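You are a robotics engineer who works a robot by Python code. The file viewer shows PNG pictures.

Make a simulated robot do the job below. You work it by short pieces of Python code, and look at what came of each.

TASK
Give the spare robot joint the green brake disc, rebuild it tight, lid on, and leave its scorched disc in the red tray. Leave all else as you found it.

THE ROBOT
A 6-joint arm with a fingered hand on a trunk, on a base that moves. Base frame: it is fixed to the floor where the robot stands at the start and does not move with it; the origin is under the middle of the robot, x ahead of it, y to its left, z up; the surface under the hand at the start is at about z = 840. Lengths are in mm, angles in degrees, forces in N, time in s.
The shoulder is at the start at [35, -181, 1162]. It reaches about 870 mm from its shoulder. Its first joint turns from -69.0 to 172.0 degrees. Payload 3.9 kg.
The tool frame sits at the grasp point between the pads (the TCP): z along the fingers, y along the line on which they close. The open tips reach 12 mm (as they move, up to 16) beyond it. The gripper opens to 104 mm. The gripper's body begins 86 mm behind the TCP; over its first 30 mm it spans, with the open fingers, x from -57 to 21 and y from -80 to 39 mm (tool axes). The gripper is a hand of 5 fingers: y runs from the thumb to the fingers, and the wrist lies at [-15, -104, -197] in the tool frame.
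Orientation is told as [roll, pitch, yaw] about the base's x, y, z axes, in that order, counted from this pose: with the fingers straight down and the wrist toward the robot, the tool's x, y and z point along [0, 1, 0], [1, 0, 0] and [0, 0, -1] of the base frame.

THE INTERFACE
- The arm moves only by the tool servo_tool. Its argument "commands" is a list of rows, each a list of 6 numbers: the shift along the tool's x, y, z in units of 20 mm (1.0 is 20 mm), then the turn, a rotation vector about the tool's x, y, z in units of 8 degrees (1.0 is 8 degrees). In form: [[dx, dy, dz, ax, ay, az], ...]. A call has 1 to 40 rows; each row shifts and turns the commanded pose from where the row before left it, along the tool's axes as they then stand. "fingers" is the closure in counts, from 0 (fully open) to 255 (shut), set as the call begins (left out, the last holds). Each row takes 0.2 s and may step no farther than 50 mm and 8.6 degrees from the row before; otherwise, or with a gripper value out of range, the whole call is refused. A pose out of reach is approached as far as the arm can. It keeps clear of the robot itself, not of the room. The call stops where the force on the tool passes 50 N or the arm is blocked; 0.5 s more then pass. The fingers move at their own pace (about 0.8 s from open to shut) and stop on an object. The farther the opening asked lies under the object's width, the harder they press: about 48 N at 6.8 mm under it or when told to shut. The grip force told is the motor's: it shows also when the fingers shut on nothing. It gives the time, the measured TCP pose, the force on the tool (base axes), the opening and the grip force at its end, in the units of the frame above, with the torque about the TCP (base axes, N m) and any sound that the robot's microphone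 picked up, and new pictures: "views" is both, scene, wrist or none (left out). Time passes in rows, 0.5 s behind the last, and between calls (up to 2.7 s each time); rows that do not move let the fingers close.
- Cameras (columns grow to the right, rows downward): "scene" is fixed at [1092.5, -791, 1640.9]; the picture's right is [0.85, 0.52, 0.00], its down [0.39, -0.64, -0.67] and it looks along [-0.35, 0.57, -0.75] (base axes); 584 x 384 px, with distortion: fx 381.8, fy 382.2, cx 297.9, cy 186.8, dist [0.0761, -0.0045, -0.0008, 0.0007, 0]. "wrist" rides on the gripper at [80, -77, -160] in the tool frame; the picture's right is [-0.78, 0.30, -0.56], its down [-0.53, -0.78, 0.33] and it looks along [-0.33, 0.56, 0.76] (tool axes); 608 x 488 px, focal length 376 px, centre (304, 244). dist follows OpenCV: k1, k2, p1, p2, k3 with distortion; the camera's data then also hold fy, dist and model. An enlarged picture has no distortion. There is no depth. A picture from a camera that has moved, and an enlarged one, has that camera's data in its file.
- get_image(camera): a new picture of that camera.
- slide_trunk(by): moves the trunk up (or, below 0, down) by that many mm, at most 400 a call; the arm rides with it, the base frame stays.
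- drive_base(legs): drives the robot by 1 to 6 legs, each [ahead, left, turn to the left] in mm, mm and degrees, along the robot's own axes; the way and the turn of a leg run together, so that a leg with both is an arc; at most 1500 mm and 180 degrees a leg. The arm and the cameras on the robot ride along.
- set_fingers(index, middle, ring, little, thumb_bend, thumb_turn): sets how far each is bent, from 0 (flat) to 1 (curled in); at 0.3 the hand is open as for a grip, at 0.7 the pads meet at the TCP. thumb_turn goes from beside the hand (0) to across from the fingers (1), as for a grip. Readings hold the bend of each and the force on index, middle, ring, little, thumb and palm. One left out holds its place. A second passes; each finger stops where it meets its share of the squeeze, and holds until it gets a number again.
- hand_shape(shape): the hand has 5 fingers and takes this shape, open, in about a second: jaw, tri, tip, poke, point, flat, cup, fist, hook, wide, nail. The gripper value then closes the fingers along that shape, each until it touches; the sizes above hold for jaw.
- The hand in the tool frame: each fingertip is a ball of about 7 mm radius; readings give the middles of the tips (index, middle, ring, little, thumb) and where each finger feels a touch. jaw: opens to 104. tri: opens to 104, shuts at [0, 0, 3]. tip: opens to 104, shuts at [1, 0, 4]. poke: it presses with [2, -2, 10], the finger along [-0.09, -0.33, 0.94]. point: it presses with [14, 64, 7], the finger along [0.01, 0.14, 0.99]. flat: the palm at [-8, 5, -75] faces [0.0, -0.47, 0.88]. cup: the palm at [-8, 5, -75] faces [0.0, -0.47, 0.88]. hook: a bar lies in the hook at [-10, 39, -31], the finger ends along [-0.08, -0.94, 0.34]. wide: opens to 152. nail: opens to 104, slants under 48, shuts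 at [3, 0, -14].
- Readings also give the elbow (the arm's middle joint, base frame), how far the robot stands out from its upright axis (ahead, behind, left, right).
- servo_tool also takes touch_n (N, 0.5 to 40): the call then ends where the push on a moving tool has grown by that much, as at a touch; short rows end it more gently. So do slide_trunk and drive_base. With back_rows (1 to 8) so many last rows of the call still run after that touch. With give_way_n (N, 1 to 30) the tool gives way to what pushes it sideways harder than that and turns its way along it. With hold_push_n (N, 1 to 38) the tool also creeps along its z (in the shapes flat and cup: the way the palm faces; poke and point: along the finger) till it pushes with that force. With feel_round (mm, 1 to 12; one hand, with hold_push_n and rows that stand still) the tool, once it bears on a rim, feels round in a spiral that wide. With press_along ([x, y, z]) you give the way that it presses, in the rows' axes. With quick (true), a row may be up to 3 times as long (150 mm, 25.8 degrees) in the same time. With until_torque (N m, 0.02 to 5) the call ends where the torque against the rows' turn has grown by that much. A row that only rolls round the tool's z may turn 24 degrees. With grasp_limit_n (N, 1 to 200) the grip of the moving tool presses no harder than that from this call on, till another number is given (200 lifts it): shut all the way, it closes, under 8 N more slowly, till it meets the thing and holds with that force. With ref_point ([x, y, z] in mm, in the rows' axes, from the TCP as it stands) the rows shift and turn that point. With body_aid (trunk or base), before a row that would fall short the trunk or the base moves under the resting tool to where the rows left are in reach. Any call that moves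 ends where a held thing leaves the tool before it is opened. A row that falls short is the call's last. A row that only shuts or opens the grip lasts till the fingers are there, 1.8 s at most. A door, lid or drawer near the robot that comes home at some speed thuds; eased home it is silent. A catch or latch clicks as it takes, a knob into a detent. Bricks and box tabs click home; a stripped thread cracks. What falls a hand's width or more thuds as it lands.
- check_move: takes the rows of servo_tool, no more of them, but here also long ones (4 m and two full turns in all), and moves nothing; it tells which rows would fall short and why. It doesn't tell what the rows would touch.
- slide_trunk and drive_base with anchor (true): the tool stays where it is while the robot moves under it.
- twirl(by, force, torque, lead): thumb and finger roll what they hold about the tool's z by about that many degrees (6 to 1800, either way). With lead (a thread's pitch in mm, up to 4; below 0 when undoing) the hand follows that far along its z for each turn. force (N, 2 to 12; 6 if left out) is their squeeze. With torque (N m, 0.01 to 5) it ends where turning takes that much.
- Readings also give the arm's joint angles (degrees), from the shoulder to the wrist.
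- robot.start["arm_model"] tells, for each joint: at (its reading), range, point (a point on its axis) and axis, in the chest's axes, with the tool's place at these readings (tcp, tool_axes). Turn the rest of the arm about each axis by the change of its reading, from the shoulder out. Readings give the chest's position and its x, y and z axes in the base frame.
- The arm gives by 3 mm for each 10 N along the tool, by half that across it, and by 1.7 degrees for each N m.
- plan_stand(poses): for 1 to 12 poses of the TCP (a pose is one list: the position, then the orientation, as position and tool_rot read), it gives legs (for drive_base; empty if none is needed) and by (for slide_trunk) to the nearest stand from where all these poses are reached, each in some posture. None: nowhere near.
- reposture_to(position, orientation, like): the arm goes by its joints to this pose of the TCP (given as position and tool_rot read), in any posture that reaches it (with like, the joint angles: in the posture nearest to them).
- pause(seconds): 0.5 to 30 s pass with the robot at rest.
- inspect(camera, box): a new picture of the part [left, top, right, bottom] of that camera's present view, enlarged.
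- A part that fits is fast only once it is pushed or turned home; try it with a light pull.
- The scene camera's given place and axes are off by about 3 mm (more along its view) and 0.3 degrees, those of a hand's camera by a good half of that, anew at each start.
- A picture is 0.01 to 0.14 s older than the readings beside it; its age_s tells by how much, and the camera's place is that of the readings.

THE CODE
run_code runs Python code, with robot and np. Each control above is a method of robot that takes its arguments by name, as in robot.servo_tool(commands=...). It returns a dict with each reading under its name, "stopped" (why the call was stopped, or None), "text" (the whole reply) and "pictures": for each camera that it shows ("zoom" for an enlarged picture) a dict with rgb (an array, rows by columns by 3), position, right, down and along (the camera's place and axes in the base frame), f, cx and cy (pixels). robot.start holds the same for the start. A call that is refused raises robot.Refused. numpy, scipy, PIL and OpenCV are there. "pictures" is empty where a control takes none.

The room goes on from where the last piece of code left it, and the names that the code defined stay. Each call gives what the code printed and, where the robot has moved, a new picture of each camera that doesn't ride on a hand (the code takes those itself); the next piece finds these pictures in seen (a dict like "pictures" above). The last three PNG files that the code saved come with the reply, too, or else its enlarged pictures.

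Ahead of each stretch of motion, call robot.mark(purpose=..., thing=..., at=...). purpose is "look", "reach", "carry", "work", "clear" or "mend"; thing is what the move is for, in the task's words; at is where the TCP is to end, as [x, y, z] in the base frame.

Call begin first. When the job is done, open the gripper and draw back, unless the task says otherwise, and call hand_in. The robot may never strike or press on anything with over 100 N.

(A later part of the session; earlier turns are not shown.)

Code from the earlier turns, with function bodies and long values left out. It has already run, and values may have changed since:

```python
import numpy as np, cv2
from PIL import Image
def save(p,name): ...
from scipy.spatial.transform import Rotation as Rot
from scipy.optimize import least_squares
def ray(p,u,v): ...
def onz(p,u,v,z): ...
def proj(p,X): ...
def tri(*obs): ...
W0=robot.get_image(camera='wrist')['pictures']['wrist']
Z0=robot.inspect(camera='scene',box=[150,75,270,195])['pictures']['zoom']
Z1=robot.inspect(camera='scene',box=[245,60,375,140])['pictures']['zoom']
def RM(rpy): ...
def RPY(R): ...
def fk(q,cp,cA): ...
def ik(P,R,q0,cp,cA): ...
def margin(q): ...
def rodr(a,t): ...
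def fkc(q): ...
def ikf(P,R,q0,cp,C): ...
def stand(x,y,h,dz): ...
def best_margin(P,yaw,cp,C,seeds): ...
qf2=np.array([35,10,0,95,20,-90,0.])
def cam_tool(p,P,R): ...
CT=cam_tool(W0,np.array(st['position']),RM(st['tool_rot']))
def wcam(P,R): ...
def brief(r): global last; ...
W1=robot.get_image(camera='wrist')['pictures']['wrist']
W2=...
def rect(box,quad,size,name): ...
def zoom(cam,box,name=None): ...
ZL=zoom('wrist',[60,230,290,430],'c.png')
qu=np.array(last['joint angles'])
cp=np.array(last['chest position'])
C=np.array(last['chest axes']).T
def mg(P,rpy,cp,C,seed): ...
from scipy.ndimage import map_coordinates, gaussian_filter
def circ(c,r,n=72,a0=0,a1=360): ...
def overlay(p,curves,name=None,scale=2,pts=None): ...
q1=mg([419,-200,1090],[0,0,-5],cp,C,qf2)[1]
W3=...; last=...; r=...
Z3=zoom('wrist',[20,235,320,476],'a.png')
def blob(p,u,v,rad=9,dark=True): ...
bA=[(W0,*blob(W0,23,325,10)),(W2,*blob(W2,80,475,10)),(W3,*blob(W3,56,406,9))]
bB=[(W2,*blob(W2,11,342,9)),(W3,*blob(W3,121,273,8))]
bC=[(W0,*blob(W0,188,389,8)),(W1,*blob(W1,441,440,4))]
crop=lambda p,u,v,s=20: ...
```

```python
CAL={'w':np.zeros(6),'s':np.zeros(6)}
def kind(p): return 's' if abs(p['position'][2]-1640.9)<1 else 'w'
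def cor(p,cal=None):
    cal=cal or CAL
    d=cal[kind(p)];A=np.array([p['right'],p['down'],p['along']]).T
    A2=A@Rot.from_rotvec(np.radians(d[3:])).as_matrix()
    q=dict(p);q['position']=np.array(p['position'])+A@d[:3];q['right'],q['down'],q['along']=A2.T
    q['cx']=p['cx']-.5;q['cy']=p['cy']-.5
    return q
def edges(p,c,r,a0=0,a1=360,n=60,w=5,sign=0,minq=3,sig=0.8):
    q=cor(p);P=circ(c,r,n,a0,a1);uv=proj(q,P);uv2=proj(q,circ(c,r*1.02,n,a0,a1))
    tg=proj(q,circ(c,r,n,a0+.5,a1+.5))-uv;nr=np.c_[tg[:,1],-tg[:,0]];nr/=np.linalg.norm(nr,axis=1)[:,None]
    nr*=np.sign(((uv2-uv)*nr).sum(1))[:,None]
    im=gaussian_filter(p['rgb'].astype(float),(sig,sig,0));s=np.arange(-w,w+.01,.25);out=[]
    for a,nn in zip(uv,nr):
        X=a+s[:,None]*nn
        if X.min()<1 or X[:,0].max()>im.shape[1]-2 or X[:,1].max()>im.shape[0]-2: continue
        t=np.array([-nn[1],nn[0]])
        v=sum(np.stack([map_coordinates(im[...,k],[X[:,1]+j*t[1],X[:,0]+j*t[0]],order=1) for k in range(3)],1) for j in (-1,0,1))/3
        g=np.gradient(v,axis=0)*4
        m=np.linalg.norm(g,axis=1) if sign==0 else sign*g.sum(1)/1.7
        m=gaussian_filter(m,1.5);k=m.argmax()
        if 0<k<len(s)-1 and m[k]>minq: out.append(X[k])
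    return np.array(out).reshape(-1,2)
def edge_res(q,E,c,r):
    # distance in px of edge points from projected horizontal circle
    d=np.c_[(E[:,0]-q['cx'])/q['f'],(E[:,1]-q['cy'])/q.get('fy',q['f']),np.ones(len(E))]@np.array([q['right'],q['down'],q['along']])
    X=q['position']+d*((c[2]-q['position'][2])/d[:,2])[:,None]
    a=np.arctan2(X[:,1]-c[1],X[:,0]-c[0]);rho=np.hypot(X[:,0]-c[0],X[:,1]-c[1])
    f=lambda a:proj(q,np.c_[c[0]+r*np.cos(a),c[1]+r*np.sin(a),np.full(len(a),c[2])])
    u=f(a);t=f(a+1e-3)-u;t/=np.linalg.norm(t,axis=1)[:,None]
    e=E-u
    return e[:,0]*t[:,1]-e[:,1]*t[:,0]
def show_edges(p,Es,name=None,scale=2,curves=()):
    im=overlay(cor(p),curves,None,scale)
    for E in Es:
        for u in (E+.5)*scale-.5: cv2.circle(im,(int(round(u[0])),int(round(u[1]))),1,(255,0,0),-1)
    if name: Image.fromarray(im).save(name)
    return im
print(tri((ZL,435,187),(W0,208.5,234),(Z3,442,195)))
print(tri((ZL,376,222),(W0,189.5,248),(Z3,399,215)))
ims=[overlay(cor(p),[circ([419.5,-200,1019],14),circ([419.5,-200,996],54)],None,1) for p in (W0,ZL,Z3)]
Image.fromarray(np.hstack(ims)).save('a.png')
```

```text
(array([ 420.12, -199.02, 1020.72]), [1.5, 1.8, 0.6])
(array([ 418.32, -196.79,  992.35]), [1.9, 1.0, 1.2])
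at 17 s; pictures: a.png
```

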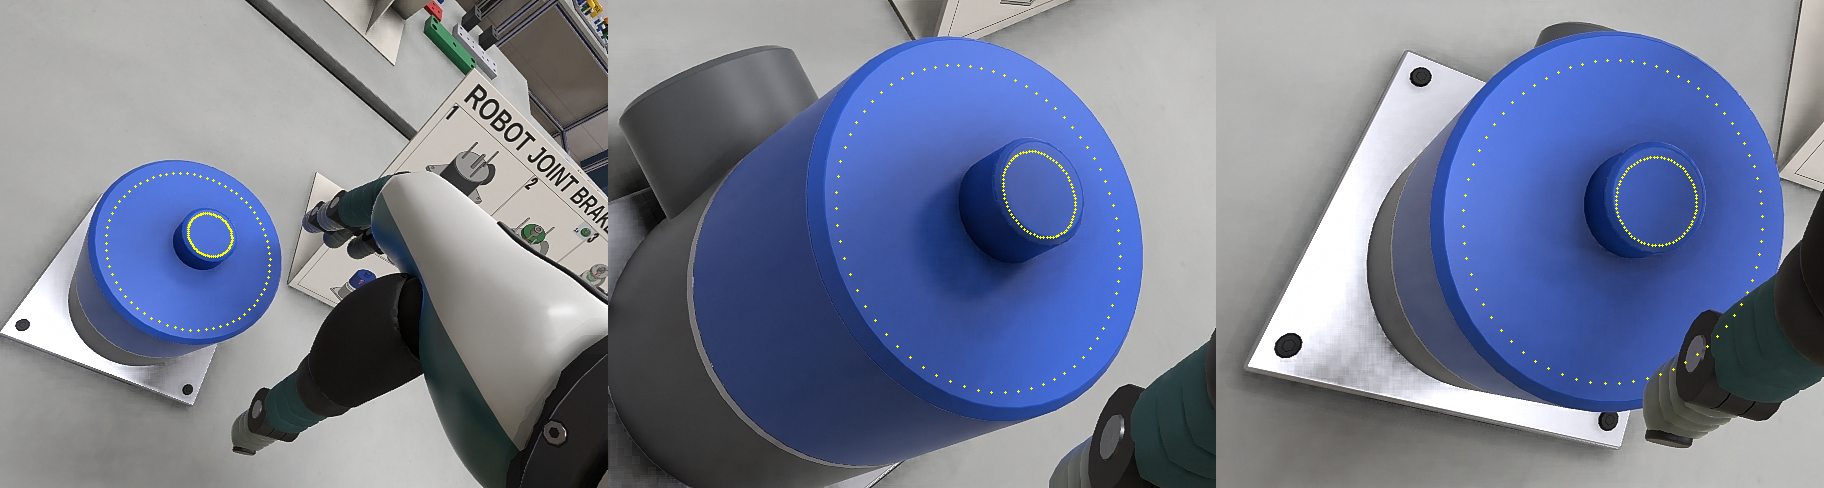

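```python
def az(p,c): return np.degrees(np.arctan2(p['position'][1]-c[1],p['position'][0]-c[0]))
c0=[419.3,-199.5,996]
EO=[];ims=[]
for p,w in ((W0,3),(ZL,6),(Z3,6)):
    a=az(p,c0)
    e1=edges(p,c0,60,a-60,a+60,30,w,sign=-1)
    e2=edges(p,[c0[0],c0[1],993],63,a+100,a+(260 if p is not Z3 else 100+1),30 if p is not Z3 else 2,w+2,sign=1)
    if p is Z3: e2=edges(p,[c0[0],c0[1],993],63,-85,10,30,w+2,sign=1)
    e3=edges(p,[c0[0],c0[1],1019],15.5,a-70,a+70,20,w-1,sign=-1)
    EO+= [(p,'lt',e1),(p,'lo',e2),(p,'kt',e3)]
    ims.append(show_edges(p,[e1,e2,e3],None,1))
Image.fromarray(np.hstack(ims)).save('a.png')
```

```text
at 17 s; pictures: a.png
```

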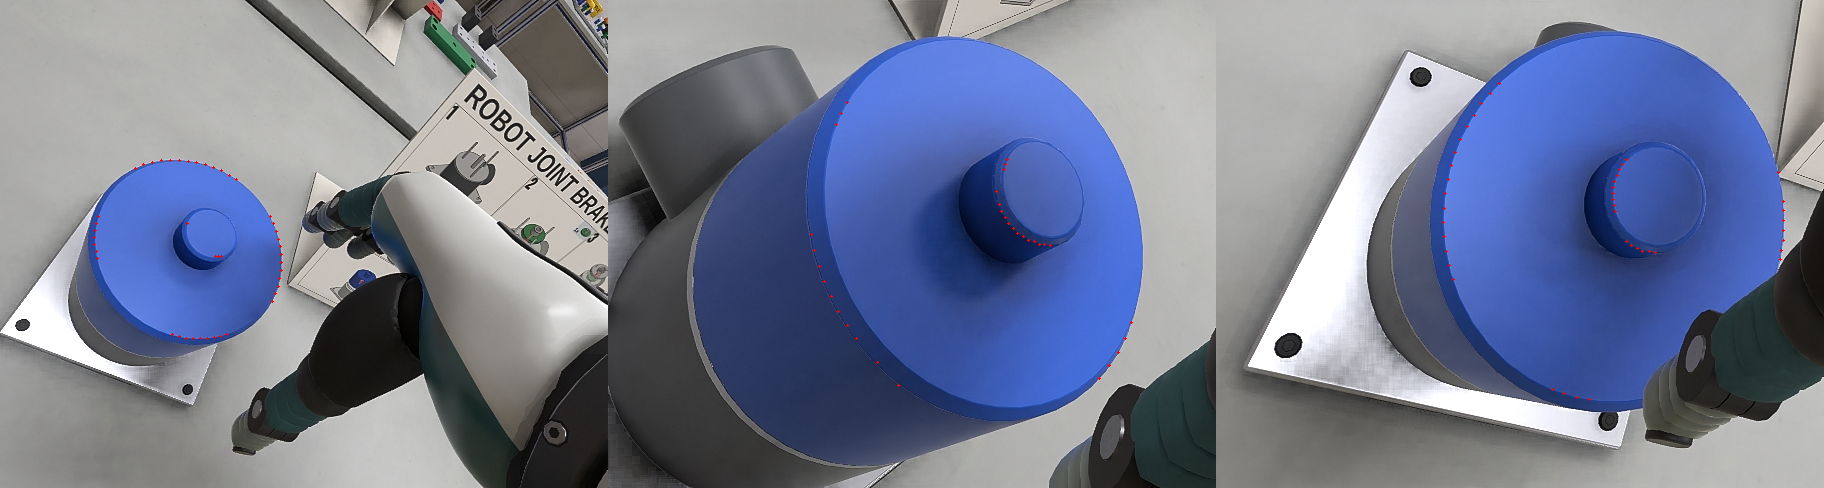

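```python
def pose(r=None):
    r=r or last
    return np.array(r['position'],float),RM(r['tool_rot'])
def path_rows(P0,R0_,wps,step=30,rstep=7,blend=25,ease=True,endstep=None):
    # wps: list of (pos, rpy or None); smooth polyline with rounded corners
    pts=[np.array(P0,float)];Rs=[R0_]
    for P,rp in wps:
        pts.append(np.array(P,float));Rs.append(Rs[-1] if rp is None else (RM(rp) if np.ndim(rp)==1 else rp))
    D=[];S=[]
    n=len(pts)-1
    def lerp(s):
        i=min(int(s),n-1);f=s-i;return pts[i]*(1-f)+pts[i+1]*f
    L=[max(np.linalg.norm(pts[i+1]-pts[i]),1e-6) for i in range(n)]
    for s in np.linspace(0,n,400*n+1):
        P=lerp(s);k=int(round(s))
        if 0<k<n:
            b=min(blend,L[k-1]/2,L[k]/2);d=(s-k)*(L[k] if s>k else L[k-1])
            if abs(d)<b:
                t=(d+b)/(2*b);A=lerp(k-b/L[k-1]);Bp=lerp(k+b/L[k]);P=(1-t)**2*A+2*t*(1-t)*pts[k]+t*t*Bp
        D.append(P);S.append(s)
    D=np.array(D);S=np.array(S)
    RV=[Rot.from_matrix(Rs[i].T@Rs[i+1]).as_rotvec() for i in range(n)]
    dr=np.array([np.degrees(np.linalg.norm(RV[min(int(s),n-1)]))/400 for s in S[:-1]])
    dl=np.linalg.norm(np.diff(D,axis=0),axis=1);cl=np.r_[0,np.cumsum(dl)]
    es=endstep or min(step,8)
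    v=np.minimum(step,np.minimum(es+np.sqrt(14*(cl[-1]-cl[1:])) if ease else step, 10+np.sqrt(20*cl[1:]) if ease else step))
    cost=np.maximum(dl/v,dr/rstep);ct=np.r_[0,np.cumsum(cost)]
    N=max(1,int(np.ceil(ct[-1]-1e-6)));rows=[];Pp,Rp=pts[0],Rs[0]
    for t in np.linspace(0,ct[-1],N+1)[1:]:
        s=np.interp(t,ct,S) if t<ct[-1] else n;P=np.array([np.interp(s,S,D[:,k]) for k in range(3)])
        i=min(int(s),n-1);R=Rs[i]@Rot.from_rotvec(RV[i]*(s-i)).as_matrix()
        rows.append([float(a) for a in np.r_[Rp.T@(P-Pp)/20,np.degrees(Rot.from_matrix(Rp.T@R).as_rotvec())/8]])
        Pp,Rp=P,R
    return rows
def go(wps,fingers=None,check=True,quiet=False,step=35,rstep=7,blend=25,ease=True,still=0,endstep=None,**kw):
    P,R=pose();rows=path_rows(P,R,wps,step,rstep,blend,ease,endstep)+[[0]*6]*still
    if check:
        c=robot.check_move(commands=rows)
        if 'short' in c['text'] and 'no row' not in c['text'].lower(): print('CHECK',c['text'])
    if fingers is not None: kw['fingers']=int(fingers)
    r=robot.servo_tool(commands=rows,**kw)
    global last
    last=r
    if not quiet: brief(r)
    return r
P,R=pose()
rows=path_rows(P,R,[([419.5,-199.5,1040],[0,0,-15]),([419.5,-199.5,1009],[0,0,-15])]);print(np.array(rows))
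c=robot.check_move(commands=rows);print(c)
```

```text
[[ 0.02  0.    0.92 -0.01 -0.    0.48]
 [ 0.02  0.    1.27 -0.02 -0.    0.65]
 [ 0.01 -0.    1.11 -0.   -0.    0.13]
 [ 0.    0.    0.7   0.    0.    0.  ]]
{'stopped': None, 'text': 'every row is in reach\nfingertips at the last pose, as now bent (base frame): [[478.0, -207.0, 1007.0], [474.0, -223.0, 1006.0], [406.0, -221.0, 1065.0], [402.0, -233.0, 1071.0], [362.0, -184.0, 1008.0]]', 'every row is in reach': '', 'fingertips at the last pose, as now bent (base frame)': [[478.0, -207.0, 1007.0], [474.0, -223.0, 1006.0], [406.0, -221.0, 1065.0], [402.0, -233.0, 1071.0], [362.0, -184.0, 1008.0]], 'pictures': {}}
at 17 s; pictures: scene
```

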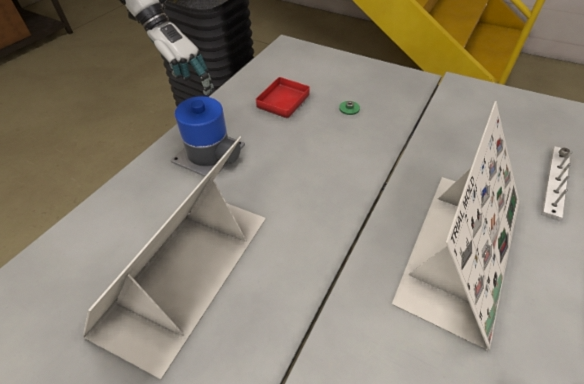

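```python
def go(wps,fingers=None,check=True,quiet=False,step=35,rstep=7,blend=25,ease=True,still=0,endstep=None,**kw):
    global last
    P,R=pose();rows=path_rows(P,R,wps,step,rstep,blend,ease,endstep)+[[0]*6]*still
    if check:
        c=robot.check_move(commands=rows)
        if 'every row is in reach' not in c['text']:
            print('CHECK',c['text']);raise RuntimeError('not in reach')
    if fingers is not None: kw['fingers']=int(fingers)
    r=robot.servo_tool(commands=rows,**kw)
    last=r
    if not quiet: brief(r)
    return r
def brief(r):
    global last
    last=r
    print(r['stopped'],'t',r['clock'],'P',r['position'],r['tool_rot'],'F',r['ft_force'],'M',r['moment'],'w',r['grip_width'],'g',r['grip_force'],'ff',r['finger forces'])
    ex=[l for l in r['text'].split('\n') if l.split(':')[0] not in ('clock','position','tool_rot','ft_force','moment','grip_width','grip_force','shape','bend','finger forces','fingertips','joint angles','elbow','trunk travel left (down, up)','robot x, y, heading','stands out','chest position','chest axes')]
    if ex: print('   ',ex)
def wrist(name=None):
    p=robot.get_image(camera='wrist')['pictures']['wrist']
    if name: save(p,name)
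    return p
r=go([([419.5,-199.5,1040],[0,0,-15]),([419.5,-199.5,1014],[0,0,-15])],fingers=110)
print(r['fingertips'])
W4=wrist('a.png');Z4=zoom('wrist',[190,210,390,370],'b.png');ZS=zoom('scene',[160,70,240,130],'c.png')
```

```text
None t 17.8 P [420.2, -200.4, 1017.0] [-0.1, -0.3, -15.3] F [0.5, 0.3, 1.3] M [-0.02, 0.0, 0.0] w 49.2 g 0.1 ff [0.0, 0.1, 0.1, 0.0, 0.0, 0.0]
    ["joints allow a turn about the tool's z of: [100.0, -40.0]"]
[[8.5, 32.0, 3.9], [-8.8, 30.9, 2.7], [-25.1, -6.9, -56.6], [-35.6, -8.0, -62.2], [0.7, -29.1, 2.7]]
at 18 s; pictures: scene, a.png, b.png, c.png
```

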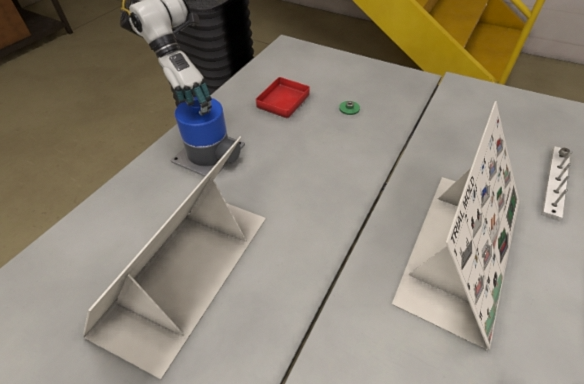

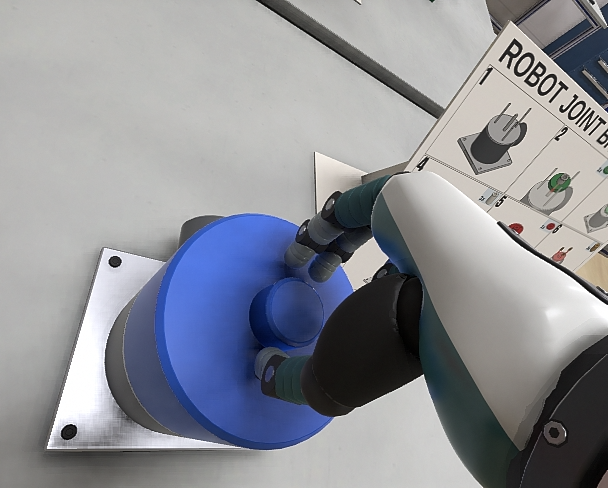

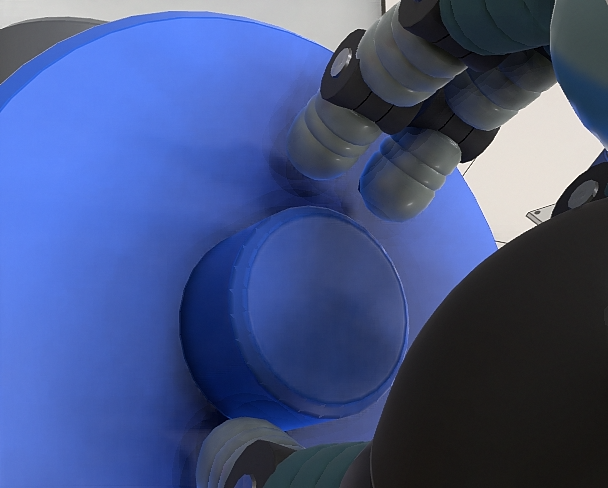

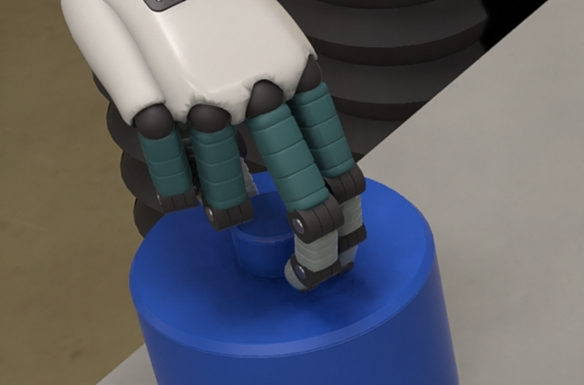

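```python
def tcp_of(p):
    A=np.array([p['right'],p['down'],p['along']]).T;At=np.array([CT['right'],CT['down'],CT['along']]).T
    U,_,Vt=np.linalg.svd(A@At.T);R=U@Vt
    return np.array(p['position'])-R@CT['position'],R
P4,R4=tcp_of(W4);print(P4,RPY(R4))
print('knob',tri((ZL,435,187),(W0,208.5,234),(Z3,442,195),(Z4,322,306)))
def balls(p,P,R,tips,rad=7):
    q=cor(p);out=[]
    for t in tips:
        c=P+R@np.array(t);d=c-q['position'];d/=np.linalg.norm(d);a=np.cross(d,[0,0,1.]);a/=np.linalg.norm(a);b=np.cross(d,a)
        an=np.linspace(0,2*np.pi,40)[:,None];out.append(c+rad*(np.cos(an)*a+np.sin(an)*b))
    return out
ft=last['fingertips']
overlay(cor(Z4),balls(Z4,P4,R4,[ft[0],ft[1],ft[4]])+[circ([419.5,-199.5,1020],15.5),circ([419.5,-199.5,996],17.5)],'a.png')
```

```text
[ 420.67 -200.78 1017.52] [ -0.07  -0.32 -15.3 ]
knob (array([ 420.39, -198.93, 1020.7 ]), [1.4, 2.0, 0.3, 0.8])
at 18 s; pictures: a.png
```

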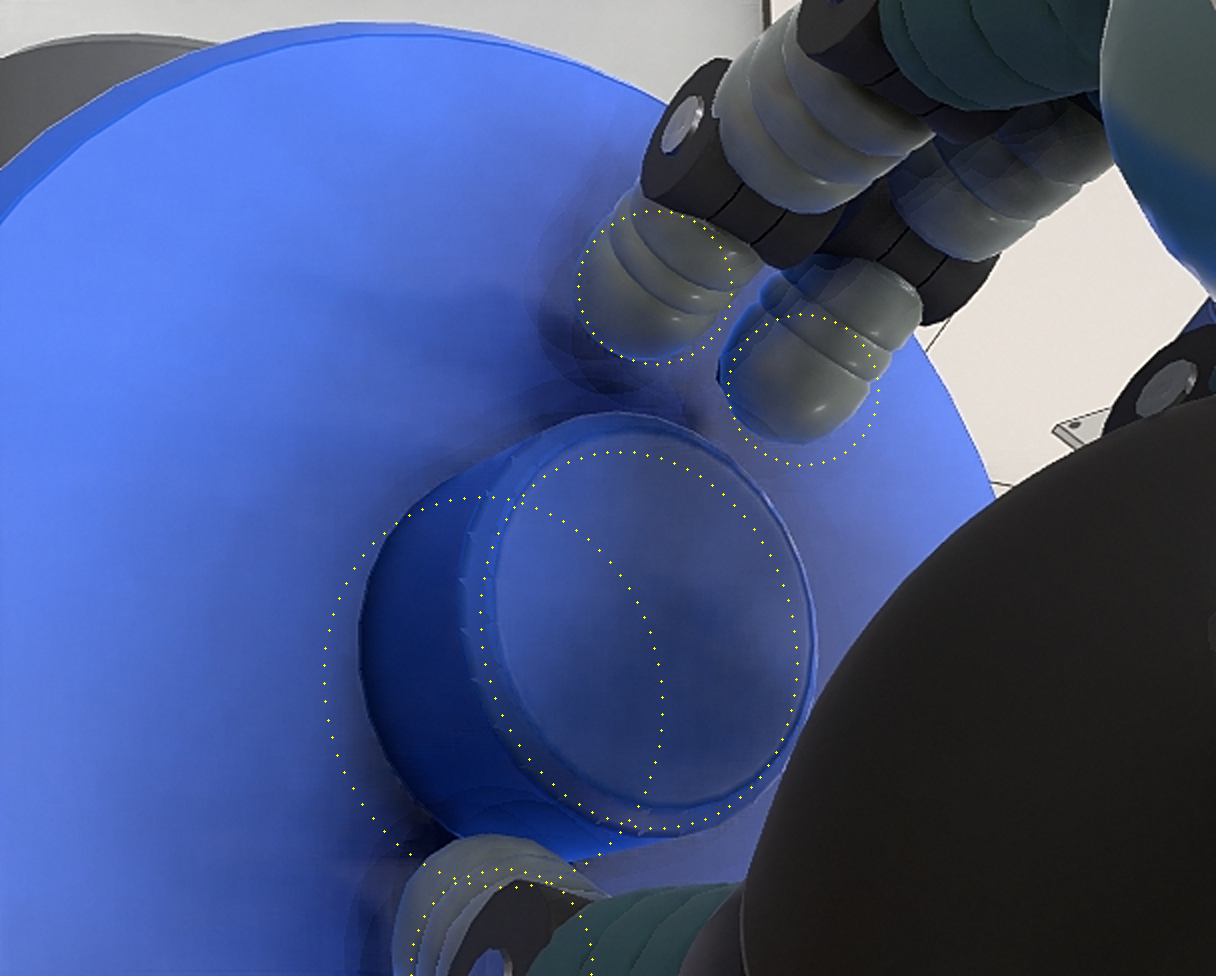

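```python
r=go([([420.4,-199.2,1012.5],[0,0,-15])])
def grip(fingers=255,n=2,**kw):
    r=robot.servo_tool(commands=[[0]*6]*n,fingers=int(fingers),**kw);brief(r);print('    tips',r['fingertips']);return r
r=grip(255,grasp_limit_n=30)
Z5=zoom('wrist',[190,210,390,370],'b.png');print(tcp_of(Z5)[0] if False else '')
```

```text
None t 18.5 P [420.9, -197.7, 1013.5] [-0.2, -0.4, -14.8] F [1.0, -0.1, 1.4] M [0.02, 0.03, -0.01] w 57.3 g 0.0 ff [0.5, 0.0, 0.0, 0.0, 1.8, 0.1]
    ['touch: [[13.2, 39.0, 12.6], -, -, -, [3.7, -41.1, 11.4]]', "joints allow a turn about the tool's z of: [100.0, -40.0]"]
None t 19.6 P [419.1, -198.3, 1013.8] [0.1, 0.0, -14.7] F [-2.1, 1.1, 3.9] M [0.03, 0.07, 0.03] w 39.8 g 0.0 ff [0.1, 1.0, 0.0, 0.1, 3.2, 0.0]
    ['mean force: [-0.7, -0.44, 3.87]', 'touch: [-, [-13.6, 21.7, 10.9], -, -, [4.0, -36.8, 12.4]]', "joints allow a turn about the tool's z of: [100.0, -40.0]"]
    tips [[9.3, 22.5, 3.7], [-9.6, 24.3, 3.8], [-24.6, -6.4, -55.1], [-35.6, -8.0, -62.2], [-0.1, -32.4, 2.7]]
at 20 s; pictures: scene, b.png
```

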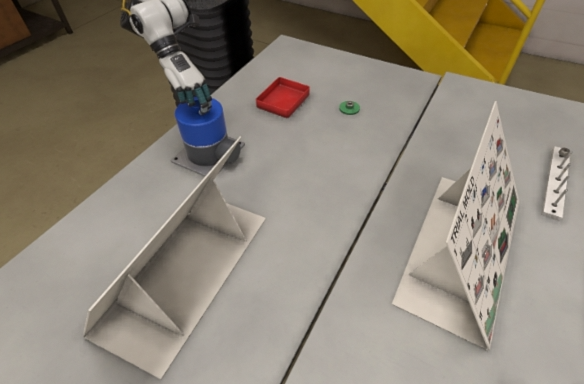

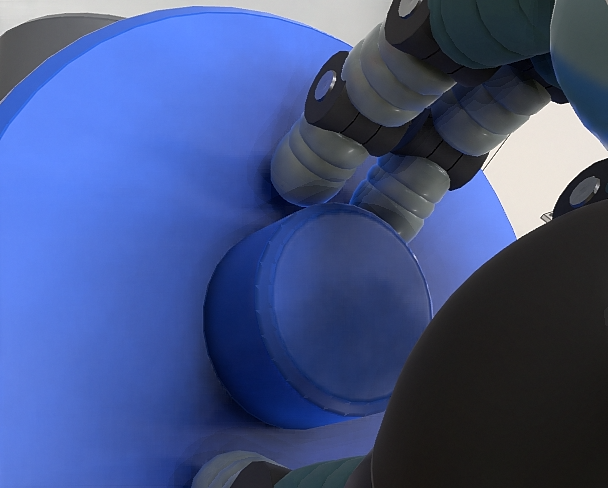

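```python
r=robot.servo_tool(commands=[[0,0,-0.1,0,0,0]]+[[0]*6]*4,fingers=255);brief(r);print(r['fingertips'])
Z5=zoom('wrist',[190,210,390,370],'b.png')
```

```text
None t 21.1 P [421.1, -196.6, 1014.2] [0.2, -0.1, -14.7] F [-0.4, 3.6, 0.8] M [0.01, -0.06, -0.07] w 20.8 g 30.3 ff [16.7, 15.4, 0.1, 0.0, 25.8, 0.1]
    ['mean force: [-0.25, 1.09, 2.03]', 'touch: [[7.7, 12.9, 4.7], [-7.4, 16.5, 2.9], -, -, [-2.3, -19.2, 3.4]]', "joints allow a turn about the tool's z of: [100.0, -40.0]"]
[[11.6, 13.8, 3.9], [-9.1, 20.1, 2.3], [-24.8, -6.6, -62.3], [-36.1, -7.4, -68.1], [-0.2, -23.3, 3.7]]
at 21 s; pictures: scene, b.png
```

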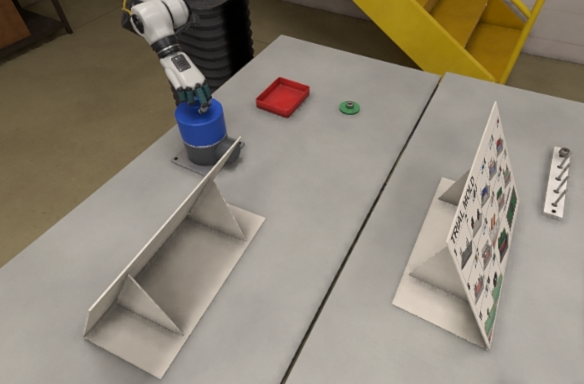

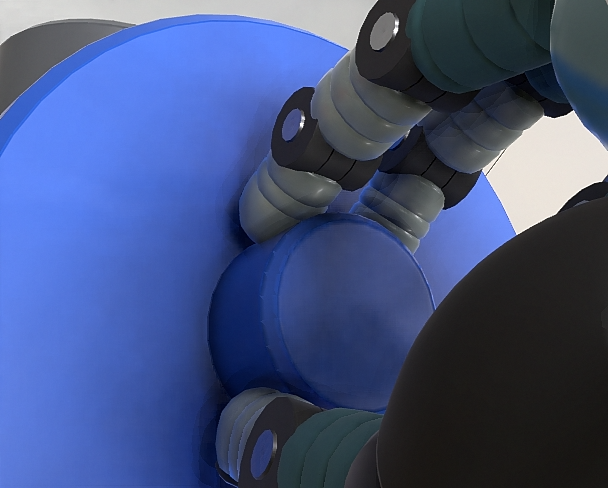

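```python
def fitc(pts):
    pts=np.array(pts,float)[:,:2];A=np.c_[2*pts,np.ones(len(pts))];s=np.linalg.lstsq(A,(pts**2).sum(1),rcond=None)[0]
    return s[:2],np.sqrt(s[2]+s[:2]@s[:2])
c_,r_=fitc([[7.7,12.9],[-7.4,16.5],[-2.3,-19.2]]);P,R=pose();print(c_,r_,P+R@[c_[0],c_[1],0])
LIDGRIP=(P.copy(),R.copy(),c_.copy())
cp=np.array(last['chest position']);C=np.array(last['chest axes']).T;qs=np.array(last['joint angles'])
for Q in ([420,-198,1120],[520,-100,1115],[575,-70,1050],[575,-70,935],[560,-70,935]): print(Q,mg(Q,[0,0,-15],cp,C,qs))
robot.mark(purpose='carry',thing='lid of the spare robot joint',at=[570,-70,938])
r=robot.servo_tool(commands=[[0,0,-0.15,0,0,0]]*2+[[0,0,-0.3,0,0,0]]*2+[[0,0,-0.6,0,0,0]]*2+[[0,0,-1.0,0,0,0]]*3+[[0,0,-0.3,0,0,0]]);brief(r)
Z6=zoom('scene',[150,50,270,180],'a.png');W6=wrist('b.png')
```

```text
[-3.64 -1.18] 18.07293757986645 [ 419.04 -199.82 1014.19]
[420, -198, 1120] (20, array([ 61.81,  50.1 ,   0.  ,  66.3 ,  36.56, -94.29,  -6.7 ]))
[520, -100, 1115] (24, array([ 71.96,  31.  ,   0.  ,  56.17,  16.75, -90.75,  -4.68]))
[575, -70, 1050] (29, array([ 75.16,  24.14,   0.  ,  38.26,  10.68, -75.3 ,  -4.84]))
[575, -70, 935] (24, array([ 66.23,  23.58,   0.  ,  33.43,  13.38, -62.06,  -5.06]))
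[560, -70, 935] (37, array([ 60.01,  24.95,   0.  ,  44.42,  15.35, -67.08,  -3.  ]))
None t 23.6 P [420.1, -198.1, 1122.0] [0.1, -0.1, -14.7] F [0.1, 1.0, -1.0] M [0.0, -0.01, -0.02] w 21.8 g 30.3 ff [18.7, 18.5, 0.0, 0.0, 25.4, 0.0]
    ['touch: [[6.4, 12.4, 4.1], [-7.8, 17.1, 3.1], -, -, [-1.8, -18.3, 3.6]]', "joints allow a turn about the tool's z of: [100.0, -30.0]", 'heard: pop']
at 24 s; pictures: scene, a.png, b.png
```

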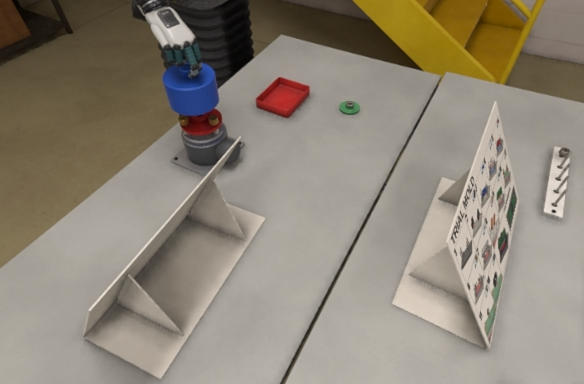

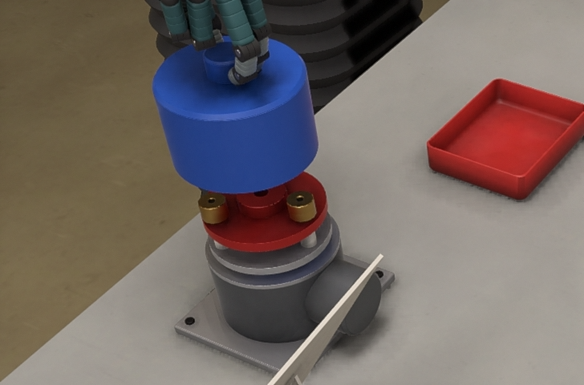

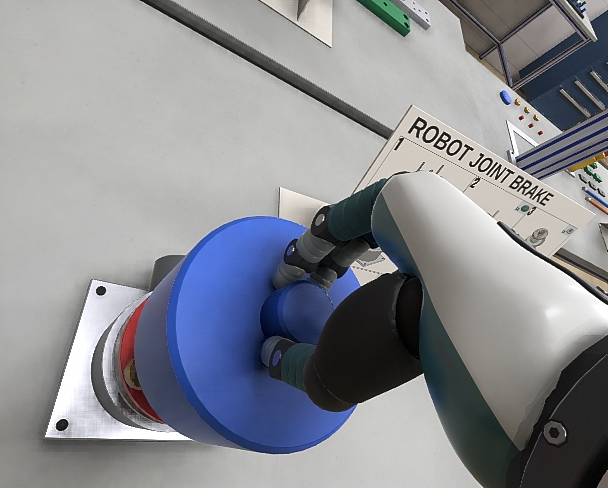

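```python
def z_at_radius(p,u,v,c,r,near=True):
    o,d=ray(cor(p),u,v);e=o[:2]-np.array(c[:2]);a=d[:2]@d[:2];b=2*e@d[:2];k=e@e-r*r
    t=(-b-(1 if near else -1)*np.sqrt(b*b-4*a*k))/(2*a);return (o+t*d)[2]
zb=z_at_radius(ZL,95,335,[419.5,-199.5],62.5);print(zb,z_at_radius(ZL,207,285,[419.5,-199.5],62.5),z_at_radius(Z0,290,229,[419.5,-199.5],62.5))
zp=1014.2-(zb-840);print(zp)
r=go([([520,-105,1115],None),([568,-72,1050],None),([568,-72,zp+10],None)],blend=50)
r=go([([568,-72,zp-8],None)],step=4,ease=False,touch_n=3)
Z7=zoom('scene',[150,70,310,190],'a.png')
```

```text
927.3029520189955 993.7252128913107 915.2885095772815
926.8970479810046
None t 26.9 P [567.2, -72.1, 934.5] [0.1, -0.1, -14.7] F [0.3, -0.3, -1.4] M [0.02, 0.0, -0.01] w 21.9 g 30.2 ff [18.1, 19.0, 0.0, 0.1, 26.6, 0.0]
    ['touch: [[6.0, 12.3, 3.6], [-7.9, 16.4, 2.9], -, -, [-3.2, -18.2, 1.6]]', "joints allow a turn about the tool's z of: [50.0, -10.0]"]
stopped in row 4: the force on the tool changed by as much as was asked; the commanded pose now lies on the row's line, as far along as the tool got t 28.2 P [568.5, -72.9, 928.9] [0.2, 0.0, -14.7] F [-0.3, 0.8, -0.3] M [0.05, -0.01, 0.02] w 21.8 g 30.4 ff [18.5, 18.3, 0.1, 0.1, 26.0, 0.0]
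    ['touch: [[6.3, 12.4, 3.8], [-8.2, 17.3, 2.8], -, -, [-2.5, -18.6, 3.1]]', "joints allow a turn about the tool's z of: [50.0, -10.0]", "stopped in row 4: the force on the tool changed by as much as was asked; the commanded pose now lies on the row's line, as far along as the tool got"]
at 28 s; pictures: scene, a.png
```

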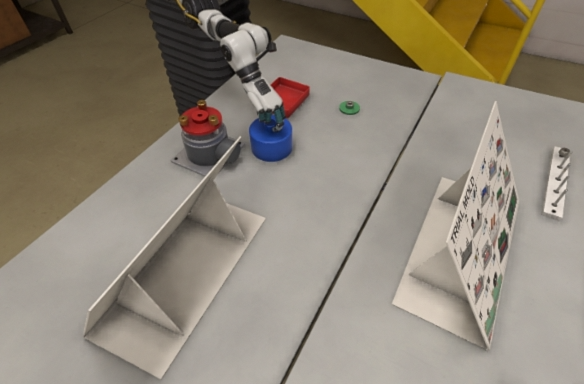

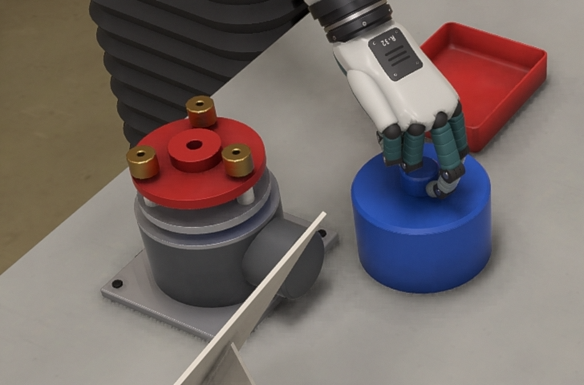

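```python
LIDPUT=pose()
SZ1=zoom('scene',[172,92,232,142],'a.png')
robot.mark(purpose='clear',thing='lid of the spare robot joint',at=[555,-85,1000])
r=grip(90,n=3)
r=go([([568.5,-73,965],None),([520,-120,1040],None)],blend=30)
W7=wrist('b.png')
```

```text
None t 30.0 P [568.4, -73.2, 928.6] [0.1, -0.1, -14.7] F [0.8, -0.1, -0.4] M [-0.03, -0.01, -0.01] w 68.9 g 0.1 ff [0.1, 0.2, 0.0, 0.0, 0.1, 0.1]
    ['mean force: [0.1, -0.02, 0.14]', "joints allow a turn about the tool's z of: [50.0, -10.0]"]
    tips [[8.0, 41.0, 4.8], [-9.7, 41.2, 4.1], [-25.0, -7.2, -55.1], [-35.3, -7.9, -62.7], [-0.1, -41.5, 3.1]]
None t 31.5 P [519.2, -117.9, 1040.6] [0.1, -0.1, -14.7] F [-0.4, 0.7, -0.4] M [-0.01, 0.01, -0.01] w 68.3 g 0.1 ff [0.0, 0.0, 0.0, 0.0, 0.1, 0.1]
    ["joints allow a turn about the tool's z of: [70.0, -30.0]"]
at 32 s; pictures: scene, a.png, b.png
```

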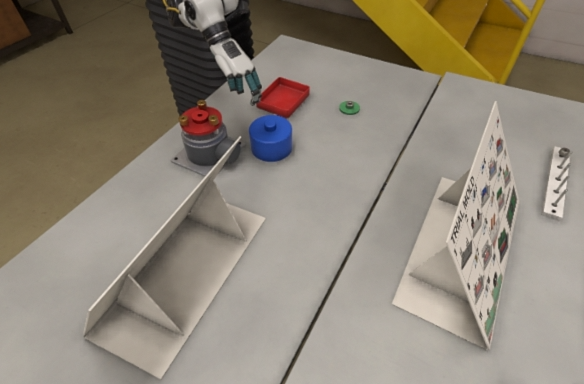

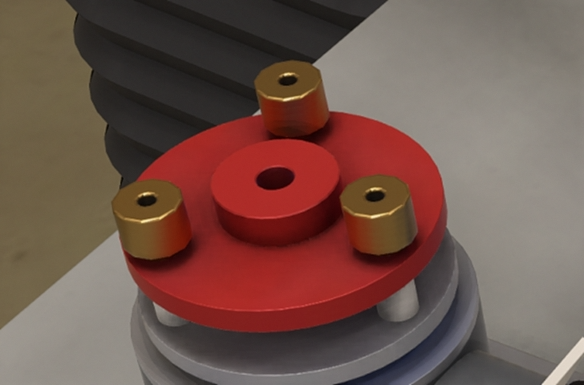

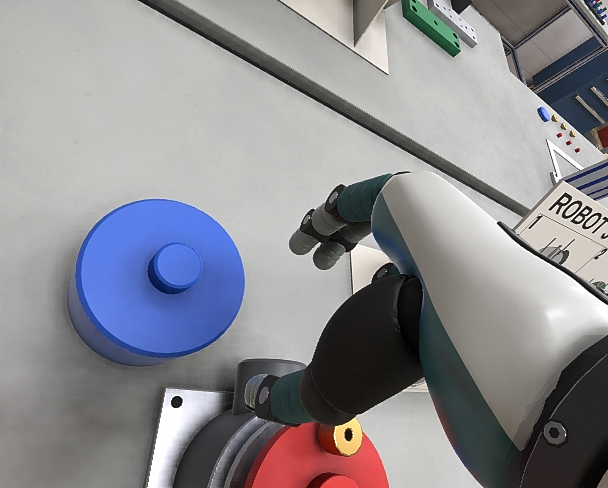

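```python
Z7w=zoom('wrist',[240,360,400,488],'a.png')
X,e=tri((cor(SZ1),374,194),(cor(W7),348,434));print(X,e)
for uv in [(374,194),(147,199),(288,79)]:
    Q=onz(cor(SZ1),*uv,X[2]);print(Q,np.hypot(Q[0]-419.3,Q[1]+199.7),np.degrees(np.arctan2(Q[1]+199.7,Q[0]-419.3)))
print(onz(cor(SZ1),275,178,X[2]-6))
print(np.linalg.norm(onz(cor(SZ1),340,198,X[2])-onz(cor(SZ1),409,194,X[2])),np.linalg.norm(onz(cor(SZ1),211,183,X[2]-6)-onz(cor(SZ1),339,176,X[2]-6)))
```

```text
[ 465.62 -200.27  989.42] [2.3, 2.3]
[ 462.93 -200.55  989.42] 43.642881923275326 -1.1157672103320622
[ 396.68 -244.24  989.42] 49.955385623765906 -116.92001317372406
[ 392.45 -164.63  989.42] 44.168506928541404 127.44311645117885
[ 421.06 -206.43  983.42]
24.034762763670987 45.187592128973755
at 32 s; pictures: a.png
```

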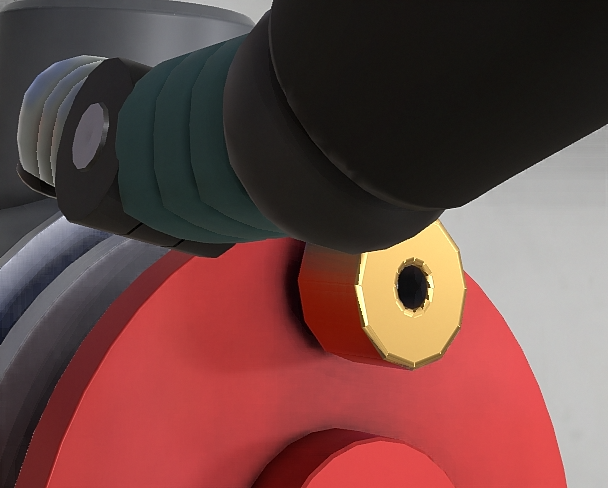

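```python
cp=np.array(last['chest position']);C=np.array(last['chest axes']).T;qs=np.array(last['joint angles'])
for Q,ys in (([465.5,-198,985],(-75,-60,-50)),([394,-161,985],(0,10,20,30)),([398,-241,985],(-40,-27,-10))):
    for y in ys: print(Q,y,mg(Q,[0,0,y],cp,C,qs),mg([Q[0],Q[1],1030],[0,0,y],cp,C,qs)[0],mg([Q[0],Q[1],950],[0,0,y],cp,C,qs)[0])
robot.mark(purpose='reach',thing='first brass nut',at=[465.5,-198,985])
r=robot.hand_shape(shape='tip');brief(r);print(r['fingertips'])
r=go([([465.5,-198,1022],[0,0,-62])],fingers=150,still=2);print(r['fingertips'])
W8=wrist('a.png');Z8=zoom('wrist',[150,230,400,430],'b.png');SZ8=zoom('scene',[160,60,260,140],'c.png')
```

```text
[465.5, -198, 985] -75 (33, array([ 60.78,  31.23,   0.  ,  43.93, -12.39, -81.85,  50.56])) 29 37
[465.5, -198, 985] -60 (34, array([ 55.52,  34.68,   0.  ,  52.81,  -1.2 , -80.04,  36.83])) 30 39
[465.5, -198, 985] -50 (36, array([ 53.19,  37.12,   0.  ,  56.43,   6.82, -78.56,  27.62])) 31 40
[394, -161, 985] 0 (34, array([ 26.03,  62.77,   0.  ,  82.59,  64.38, -73.15,  -6.64])) 32 37
[394, -161, 985] 10 (35, array([ 30.9 ,  61.33,   0.  ,  77.25,  69.44, -77.05, -20.73])) 31 37
[394, -161, 985] 20 (31, array([ 37.51,  58.81,   0.  ,  70.36,  71.7 , -83.19, -34.71])) 25 35
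[394, -161, 985] 30 (24, array([ 45.48,  55.65,   0.  ,  61.82,  70.91, -90.44, -48.51])) 19 28
[398, -241, 985] -40 (37, array([ 37.03,  53.18,   0.  ,  70.07,  31.01, -77.  ,  22.09])) 32 42
[398, -241, 985] -27 (37, array([ 37.1 ,  55.94,   0.  ,  68.24,  41.84, -74.15,   7.82])) 34 38
[398, -241, 985] -10 (32, array([ 42.5 ,  56.75,   0.  ,  60.87,  52.93, -75.07, -15.06])) 31 32
None t 32.4 P [518.5, -118.1, 1041.8] [0.1, -0.1, -14.7] F [0.3, -0.3, 0.4] M [0.02, 0.01, 0.02] w 101.8 g 0.2 ff [0.0, 0.0, 0.0, 0.0, 0.0, 0.0]
[[1.5, 56.4, 3.0], [-9.3, -2.9, -44.7], [-25.0, -6.2, -54.5], [-35.3, -7.9, -62.7], [0.4, -59.2, 2.2]]
None t 34.8 P [465.3, -198.7, 1022.6] [0.1, 0.2, -61.8] F [-1.0, 0.3, -0.8] M [0.03, 0.02, 0.01] w 42.6 g 0.1 ff [0.0, 0.1, 0.0, 0.0, 0.0, 0.1]
    ['mean force: [-0.24, -0.31, 0.06]', "joints allow a turn about the tool's z of: [30.0, -70.0]"]
[[0.1, 28.7, 3.7], [-9.8, -3.7, -46.4], [-25.0, -6.2, -54.5], [-35.3, -7.9, -62.7], [-0.5, -28.7, 2.7]]
at 35 s; pictures: scene, a.png, b.png, c.png
```

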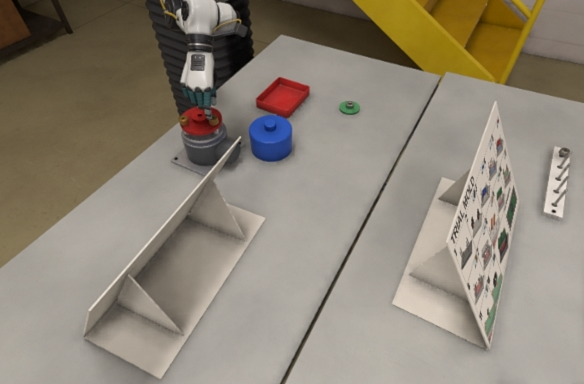

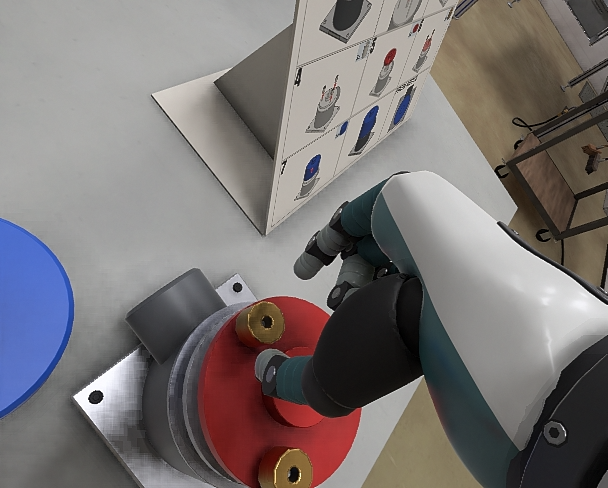

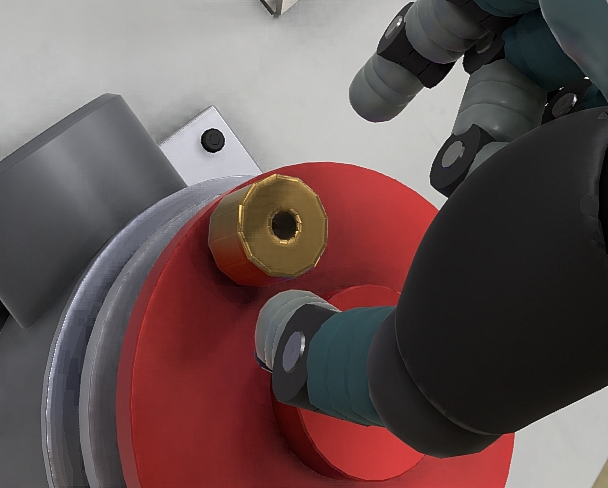

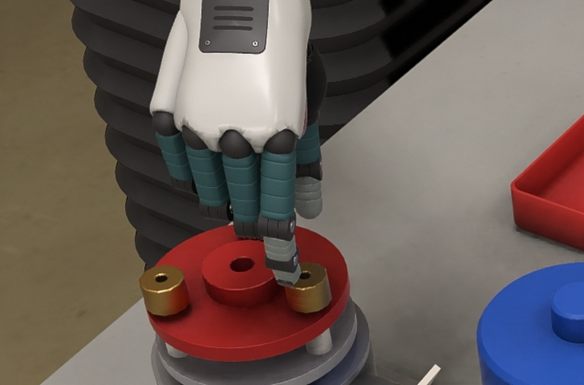

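```python
def corner(p,u,v,w=4):
    g=cv2.cvtColor(p['rgb'],cv2.COLOR_RGB2GRAY)
    c=cv2.cornerSubPix(g,np.float32([[[u,v]]]),(w,w),(-1,-1),(3,40,.01))[0,0]
    return (float(c[0]),float(c[1])) if np.hypot(c[0]-u,c[1]-v)<2.5 else (u,v)
def bl(p,u,v,rad):
    a=blob(p,u,v,rad);a=blob(p,*a,rad);return (p,float(a[0]),float(a[1]))
OBS=dict(
 bA=[bl(W0,23,325,10),bl(W2,80,475,10),bl(Z3,73,345,19),bl(W4,69,432,10),bl(W6,62,424,9),bl(W1,374,406,6)],
 bB=[bl(W2,11,342,9),bl(Z3,205,77,15),bl(W4,115,262,9),bl(W6,101,291,8),bl(W7,177,402,9),bl(W8,96,397,10),bl(Z7,322,233,7)],
 bC=[bl(W0,188,389,8),bl(Z0,182,268,8),bl(Z7,118,284,7)],
 k1=[(W0,315.8,171.9),(W2,107.5,130.8)]+[(p,*corner(p,u,v)) for p,u,v in [(W4,314,152),(W6,280,187),(W7,351,249),(W8,152,95)]],
 k2=[(W0,474,67.5),(W2,253.4,10),(W3,469.5,121.6)]+[(p,*corner(p,u,v)) for p,u,v in [(W4,512,21),(W6,413,104),(W7,565,179)]]+[(Z0,387,197),(Z7,323,213)],
 nA=[(Z7w,414.5,286),(Z8,285,226),(SZ1,374,194)],
 nB=[(W8,293.5,471.5),(SZ1,288,78.5)],
 kn=[(ZL,435,187),(W0,208.3,233.6),(Z3,442,195),(Z4,325,309),(Z0,251,92)],
 gr=[(W1,261.5,110.2),(Z1,471,206.5)],
)
def bundle(OBS,verbose=True):
    names=list(OBS);X0=np.array([tri(*[(cor(p),u,v) for p,u,v in OBS[n]])[0] for n in names])
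    keys=sorted({tuple(np.round(p['position'],1)) for n in names for p,u,v in OBS[n] if kind(p)=='w'})
    def res(x,show=False):
        cal={'w':x[:6],'s':x[6:12]};X=x[12:12+3*len(names)].reshape(-1,3);D=x[12+3*len(names):].reshape(-1,6)
        out=[x[:3]/1.5,x[3:6]/.15,x[6:9]/np.array([2.5,2.5,4]),x[9:12]/.25,(D[:,:3]/.3).ravel(),(D[:,3:]/.08).ravel()]
        for n,Xi in zip(names,X):
            for p,u,v in OBS[n]:
                q=cor(p,cal)
                if kind(p)=='w':
                    d=D[keys.index(tuple(np.round(p['position'],1)))];Rr=Rot.from_rotvec(np.radians(d[3:])).as_matrix()
                    piv=q['position']+190*q['along']
                    q['position']=piv+Rr@(q['position']-piv)+d[:3]
                    for k in ('right','down','along'): q[k]=Rr@q[k]
                e=proj(q,Xi)[0]-[u,v];sg=max(.6,.3*p['f']/376)
                out.append(e/sg)
                if show: print(n,kind(p),round(p['f']),e.round(1))
        return np.concatenate(out)
    x0=np.r_[CAL['w'],CAL['s'],X0.ravel(),np.zeros(6*len(keys))]
    s=least_squares(res,x0,loss='soft_l1',f_scale=2)
    if verbose: res(s.x,True)
    cov=np.linalg.inv(s.jac.T@s.jac);sd=np.sqrt(np.diag(cov))
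    print('w',s.x[:6],sd[:6]);print('s',s.x[6:12],sd[6:12]);print('cost',s.cost)
    X=s.x[12:12+3*len(names)].reshape(-1,3)
    for i,n in enumerate(names): print(n,X[i],sd[12+3*i:15+3*i])
    print(s.x[12+3*len(names):].reshape(-1,6))
    return s.x,dict(zip(names,X))
xb,PTS=bundle(OBS)
```

```text
bA w 376 [-0.4  0.3]
bA w 376 [ 0.1 -0.1]
bA w 761 [ 0.3 -0.1]
bA w 376 [-0.4  0.3]
bA w 376 [ 0.1 -0.7]
bA w 376 [0.  0.1]
bB w 376 [-0.1  0. ]
bB w 761 [0.3 0.2]
bB w 376 [-0.5  0.3]
bB w 376 [-0.1 -0.2]
bB w 376 [ 0.3 -0.2]
bB w 376 [-0. -0.]
bB s 1235 [ 0.1 -0.5]
bC w 376 [-0. -0.]
bC s 1235 [0. 0.]
bC s 1235 [-0.1 -0. ]
k1 w 376 [ 0.1 -0.1]
k1 w 376 [-0.2  0.1]
k1 w 376 [-0.2  0.2]
k1 w 376 [-0.5  0.3]
k1 w 376 [ 0.7 -9.1]
k1 w 376 [0.5 0.4]
k2 w 376 [ 0.1 -0.2]
k2 w 376 [ 0.6 -0.8]
k2 w 376 [-0.1 -0. ]
k2 w 376 [ 0.1 -0.2]
k2 w 376 [0.1 0.2]
k2 w 376 [-1.   0.4]
k2 s 1235 [0.1 0.1]
k2 s 1235 [-0.4 -0. ]
nA w 1428 [-0.1  0.8]
nA w 914 [-0.2 -0.4]
nA s 2955 [ 1.2 -1. ]
nB w 376 [0.2 0.1]
nB s 2955 [2.5 1.3]
kn w 917 [-0.2  0.5]
kn w 376 [ 1.8 -0.7]
kn w 761 [-0.3  0.2]
kn w 1142 [ 0.  -0.2]
kn s 1235 [-1.1  0.2]
gr w 376 [0. 0.]
gr s 1722 [ 0.1 -0. ]
w [ 0.87  1.1  -1.94 -0.    0.04  0.17] [0.8  0.85 1.07 0.09 0.1  0.09]
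s [-0.38 -0.51  0.33  0.16  0.17  0.03] [1.82 2.04 2.96 0.12 0.1  0.2 ]
cost 47.555167337648626
bA [ 353.28 -130.99  850.74] [0.62 0.56 1.82]
bB [ 478.82 -124.7   851.04] [0.57 0.54 1.79]
bC [ 360.88 -276.63  851.15] [0.75 0.74 1.99]
k1 [ 705.33 -316.1   843.44] [1.73 1.43 2.72]
k2 [ 664.77 -321.44 1104.92] [0.85 0.8  1.45]
nA [ 465.12 -197.3   992.91] [0.52 0.62 1.58]
nB [ 396.19 -162.06  993.23] [0.95 0.64 1.89]
kn [ 419.32 -200.3  1020.63] [0.49 0.49 1.4 ]
gr [686.06 220.42 863.22] [1.72 1.3  2.37]
[[-0.02 -0.01 -0.   -0.    0.01 -0.01]
 [ 0.29 -0.14  0.36  0.   -0.02  0.  ]
 [-0.08 -0.18 -0.13 -0.09 -0.01  0.  ]
 [ 0.14  0.05 -0.07  0.04 -0.04 -0.03]
 [-0.2   0.36  0.    0.06  0.08  0.02]
 [-0.11  0.18  0.02  0.01 -0.03  0.01]
 [-0.12 -0.04 -0.14  0.01 -0.03  0.01]
 [ 0.13 -0.17  0.01 -0.02  0.03 -0.03]]
at 35 s; pictures: none, as the robot has not moved
```

```python
OBS['k1']=[o for o in OBS['k1'] if o[0] is not W7]
xb,PTS=bundle(OBS,False);CAL={'w':xb[:6],'s':xb[6:12]}
nA=PTS['nA']
r=go([([nA[0],nA[1],989.5],[0,0,-62])],fingers=160,step=12,endstep=4,still=2);print(r['fingertips'])
Z9=zoom('wrist',[220,240,370,360],'a.png');SZ9=zoom('scene',[180,90,240,135],'b.png')
print(onz(cor(Z9),304,244,993))
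```

```text
w [ 1.02  1.25 -1.82 -0.01 -0.01  0.19] [0.8  0.85 1.06 0.09 0.1  0.09]
s [-0.57 -0.33  0.33  0.16  0.18  0.02] [1.82 2.03 2.96 0.12 0.1  0.2 ]
cost 19.11849668105875
bA [ 353.17 -130.93  850.31] [0.62 0.56 1.81]
bB [ 478.75 -124.61  850.7 ] [0.57 0.54 1.79]
bC [ 360.77 -276.69  850.75] [0.75 0.74 1.99]
k1 [ 706.52 -316.76  842.27] [1.77 1.44 2.8 ]
k2 [ 664.65 -321.54 1104.62] [0.84 0.8  1.44]
nA [ 464.95 -197.42  992.51] [0.52 0.62 1.57]
nB [ 395.98 -162.12  992.88] [0.95 0.63 1.88]
kn [ 419.26 -200.39 1020.37] [0.49 0.49 1.4 ]
gr [685.96 220.52 862.9 ] [1.72 1.3  2.37]
[[-0.02 -0.01  0.   -0.01  0.01 -0.01]
 [ 0.28 -0.15  0.37 -0.01 -0.03 -0.  ]
 [-0.07 -0.19 -0.14 -0.09 -0.02  0.  ]
 [ 0.14  0.03 -0.06  0.04 -0.05 -0.02]
 [-0.2   0.4  -0.01  0.05  0.07  0.02]
 [-0.11  0.17  0.03  0.01 -0.03  0.02]
 [-0.12 -0.04 -0.21  0.03  0.01 -0.01]
 [ 0.13 -0.16  0.05 -0.02  0.01 -0.02]]
None t 35.8 P [465.8, -197.4, 989.5] [0.1, -0.2, -62.4] F [-0.6, -0.2, 0.0] M [-0.02, 0.0, -0.01] w 36.5 g 0.0 ff [0.0, 0.0, 0.0, 0.0, 0.0, 0.0]
    ['mean force: [0.4, 0.11, -0.07]', "joints allow a turn about the tool's z of: [30.0, -70.0]"]
[[-0.4, 25.5, 4.2], [-9.8, -3.7, -46.4], [-25.0, -6.2, -54.5], [-37.1, -7.7, -60.6], [-0.7, -26.9, 2.4]]
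[ 471.09 -197.75  993.  ]
at 36 s; pictures: scene, a.png, b.png
```

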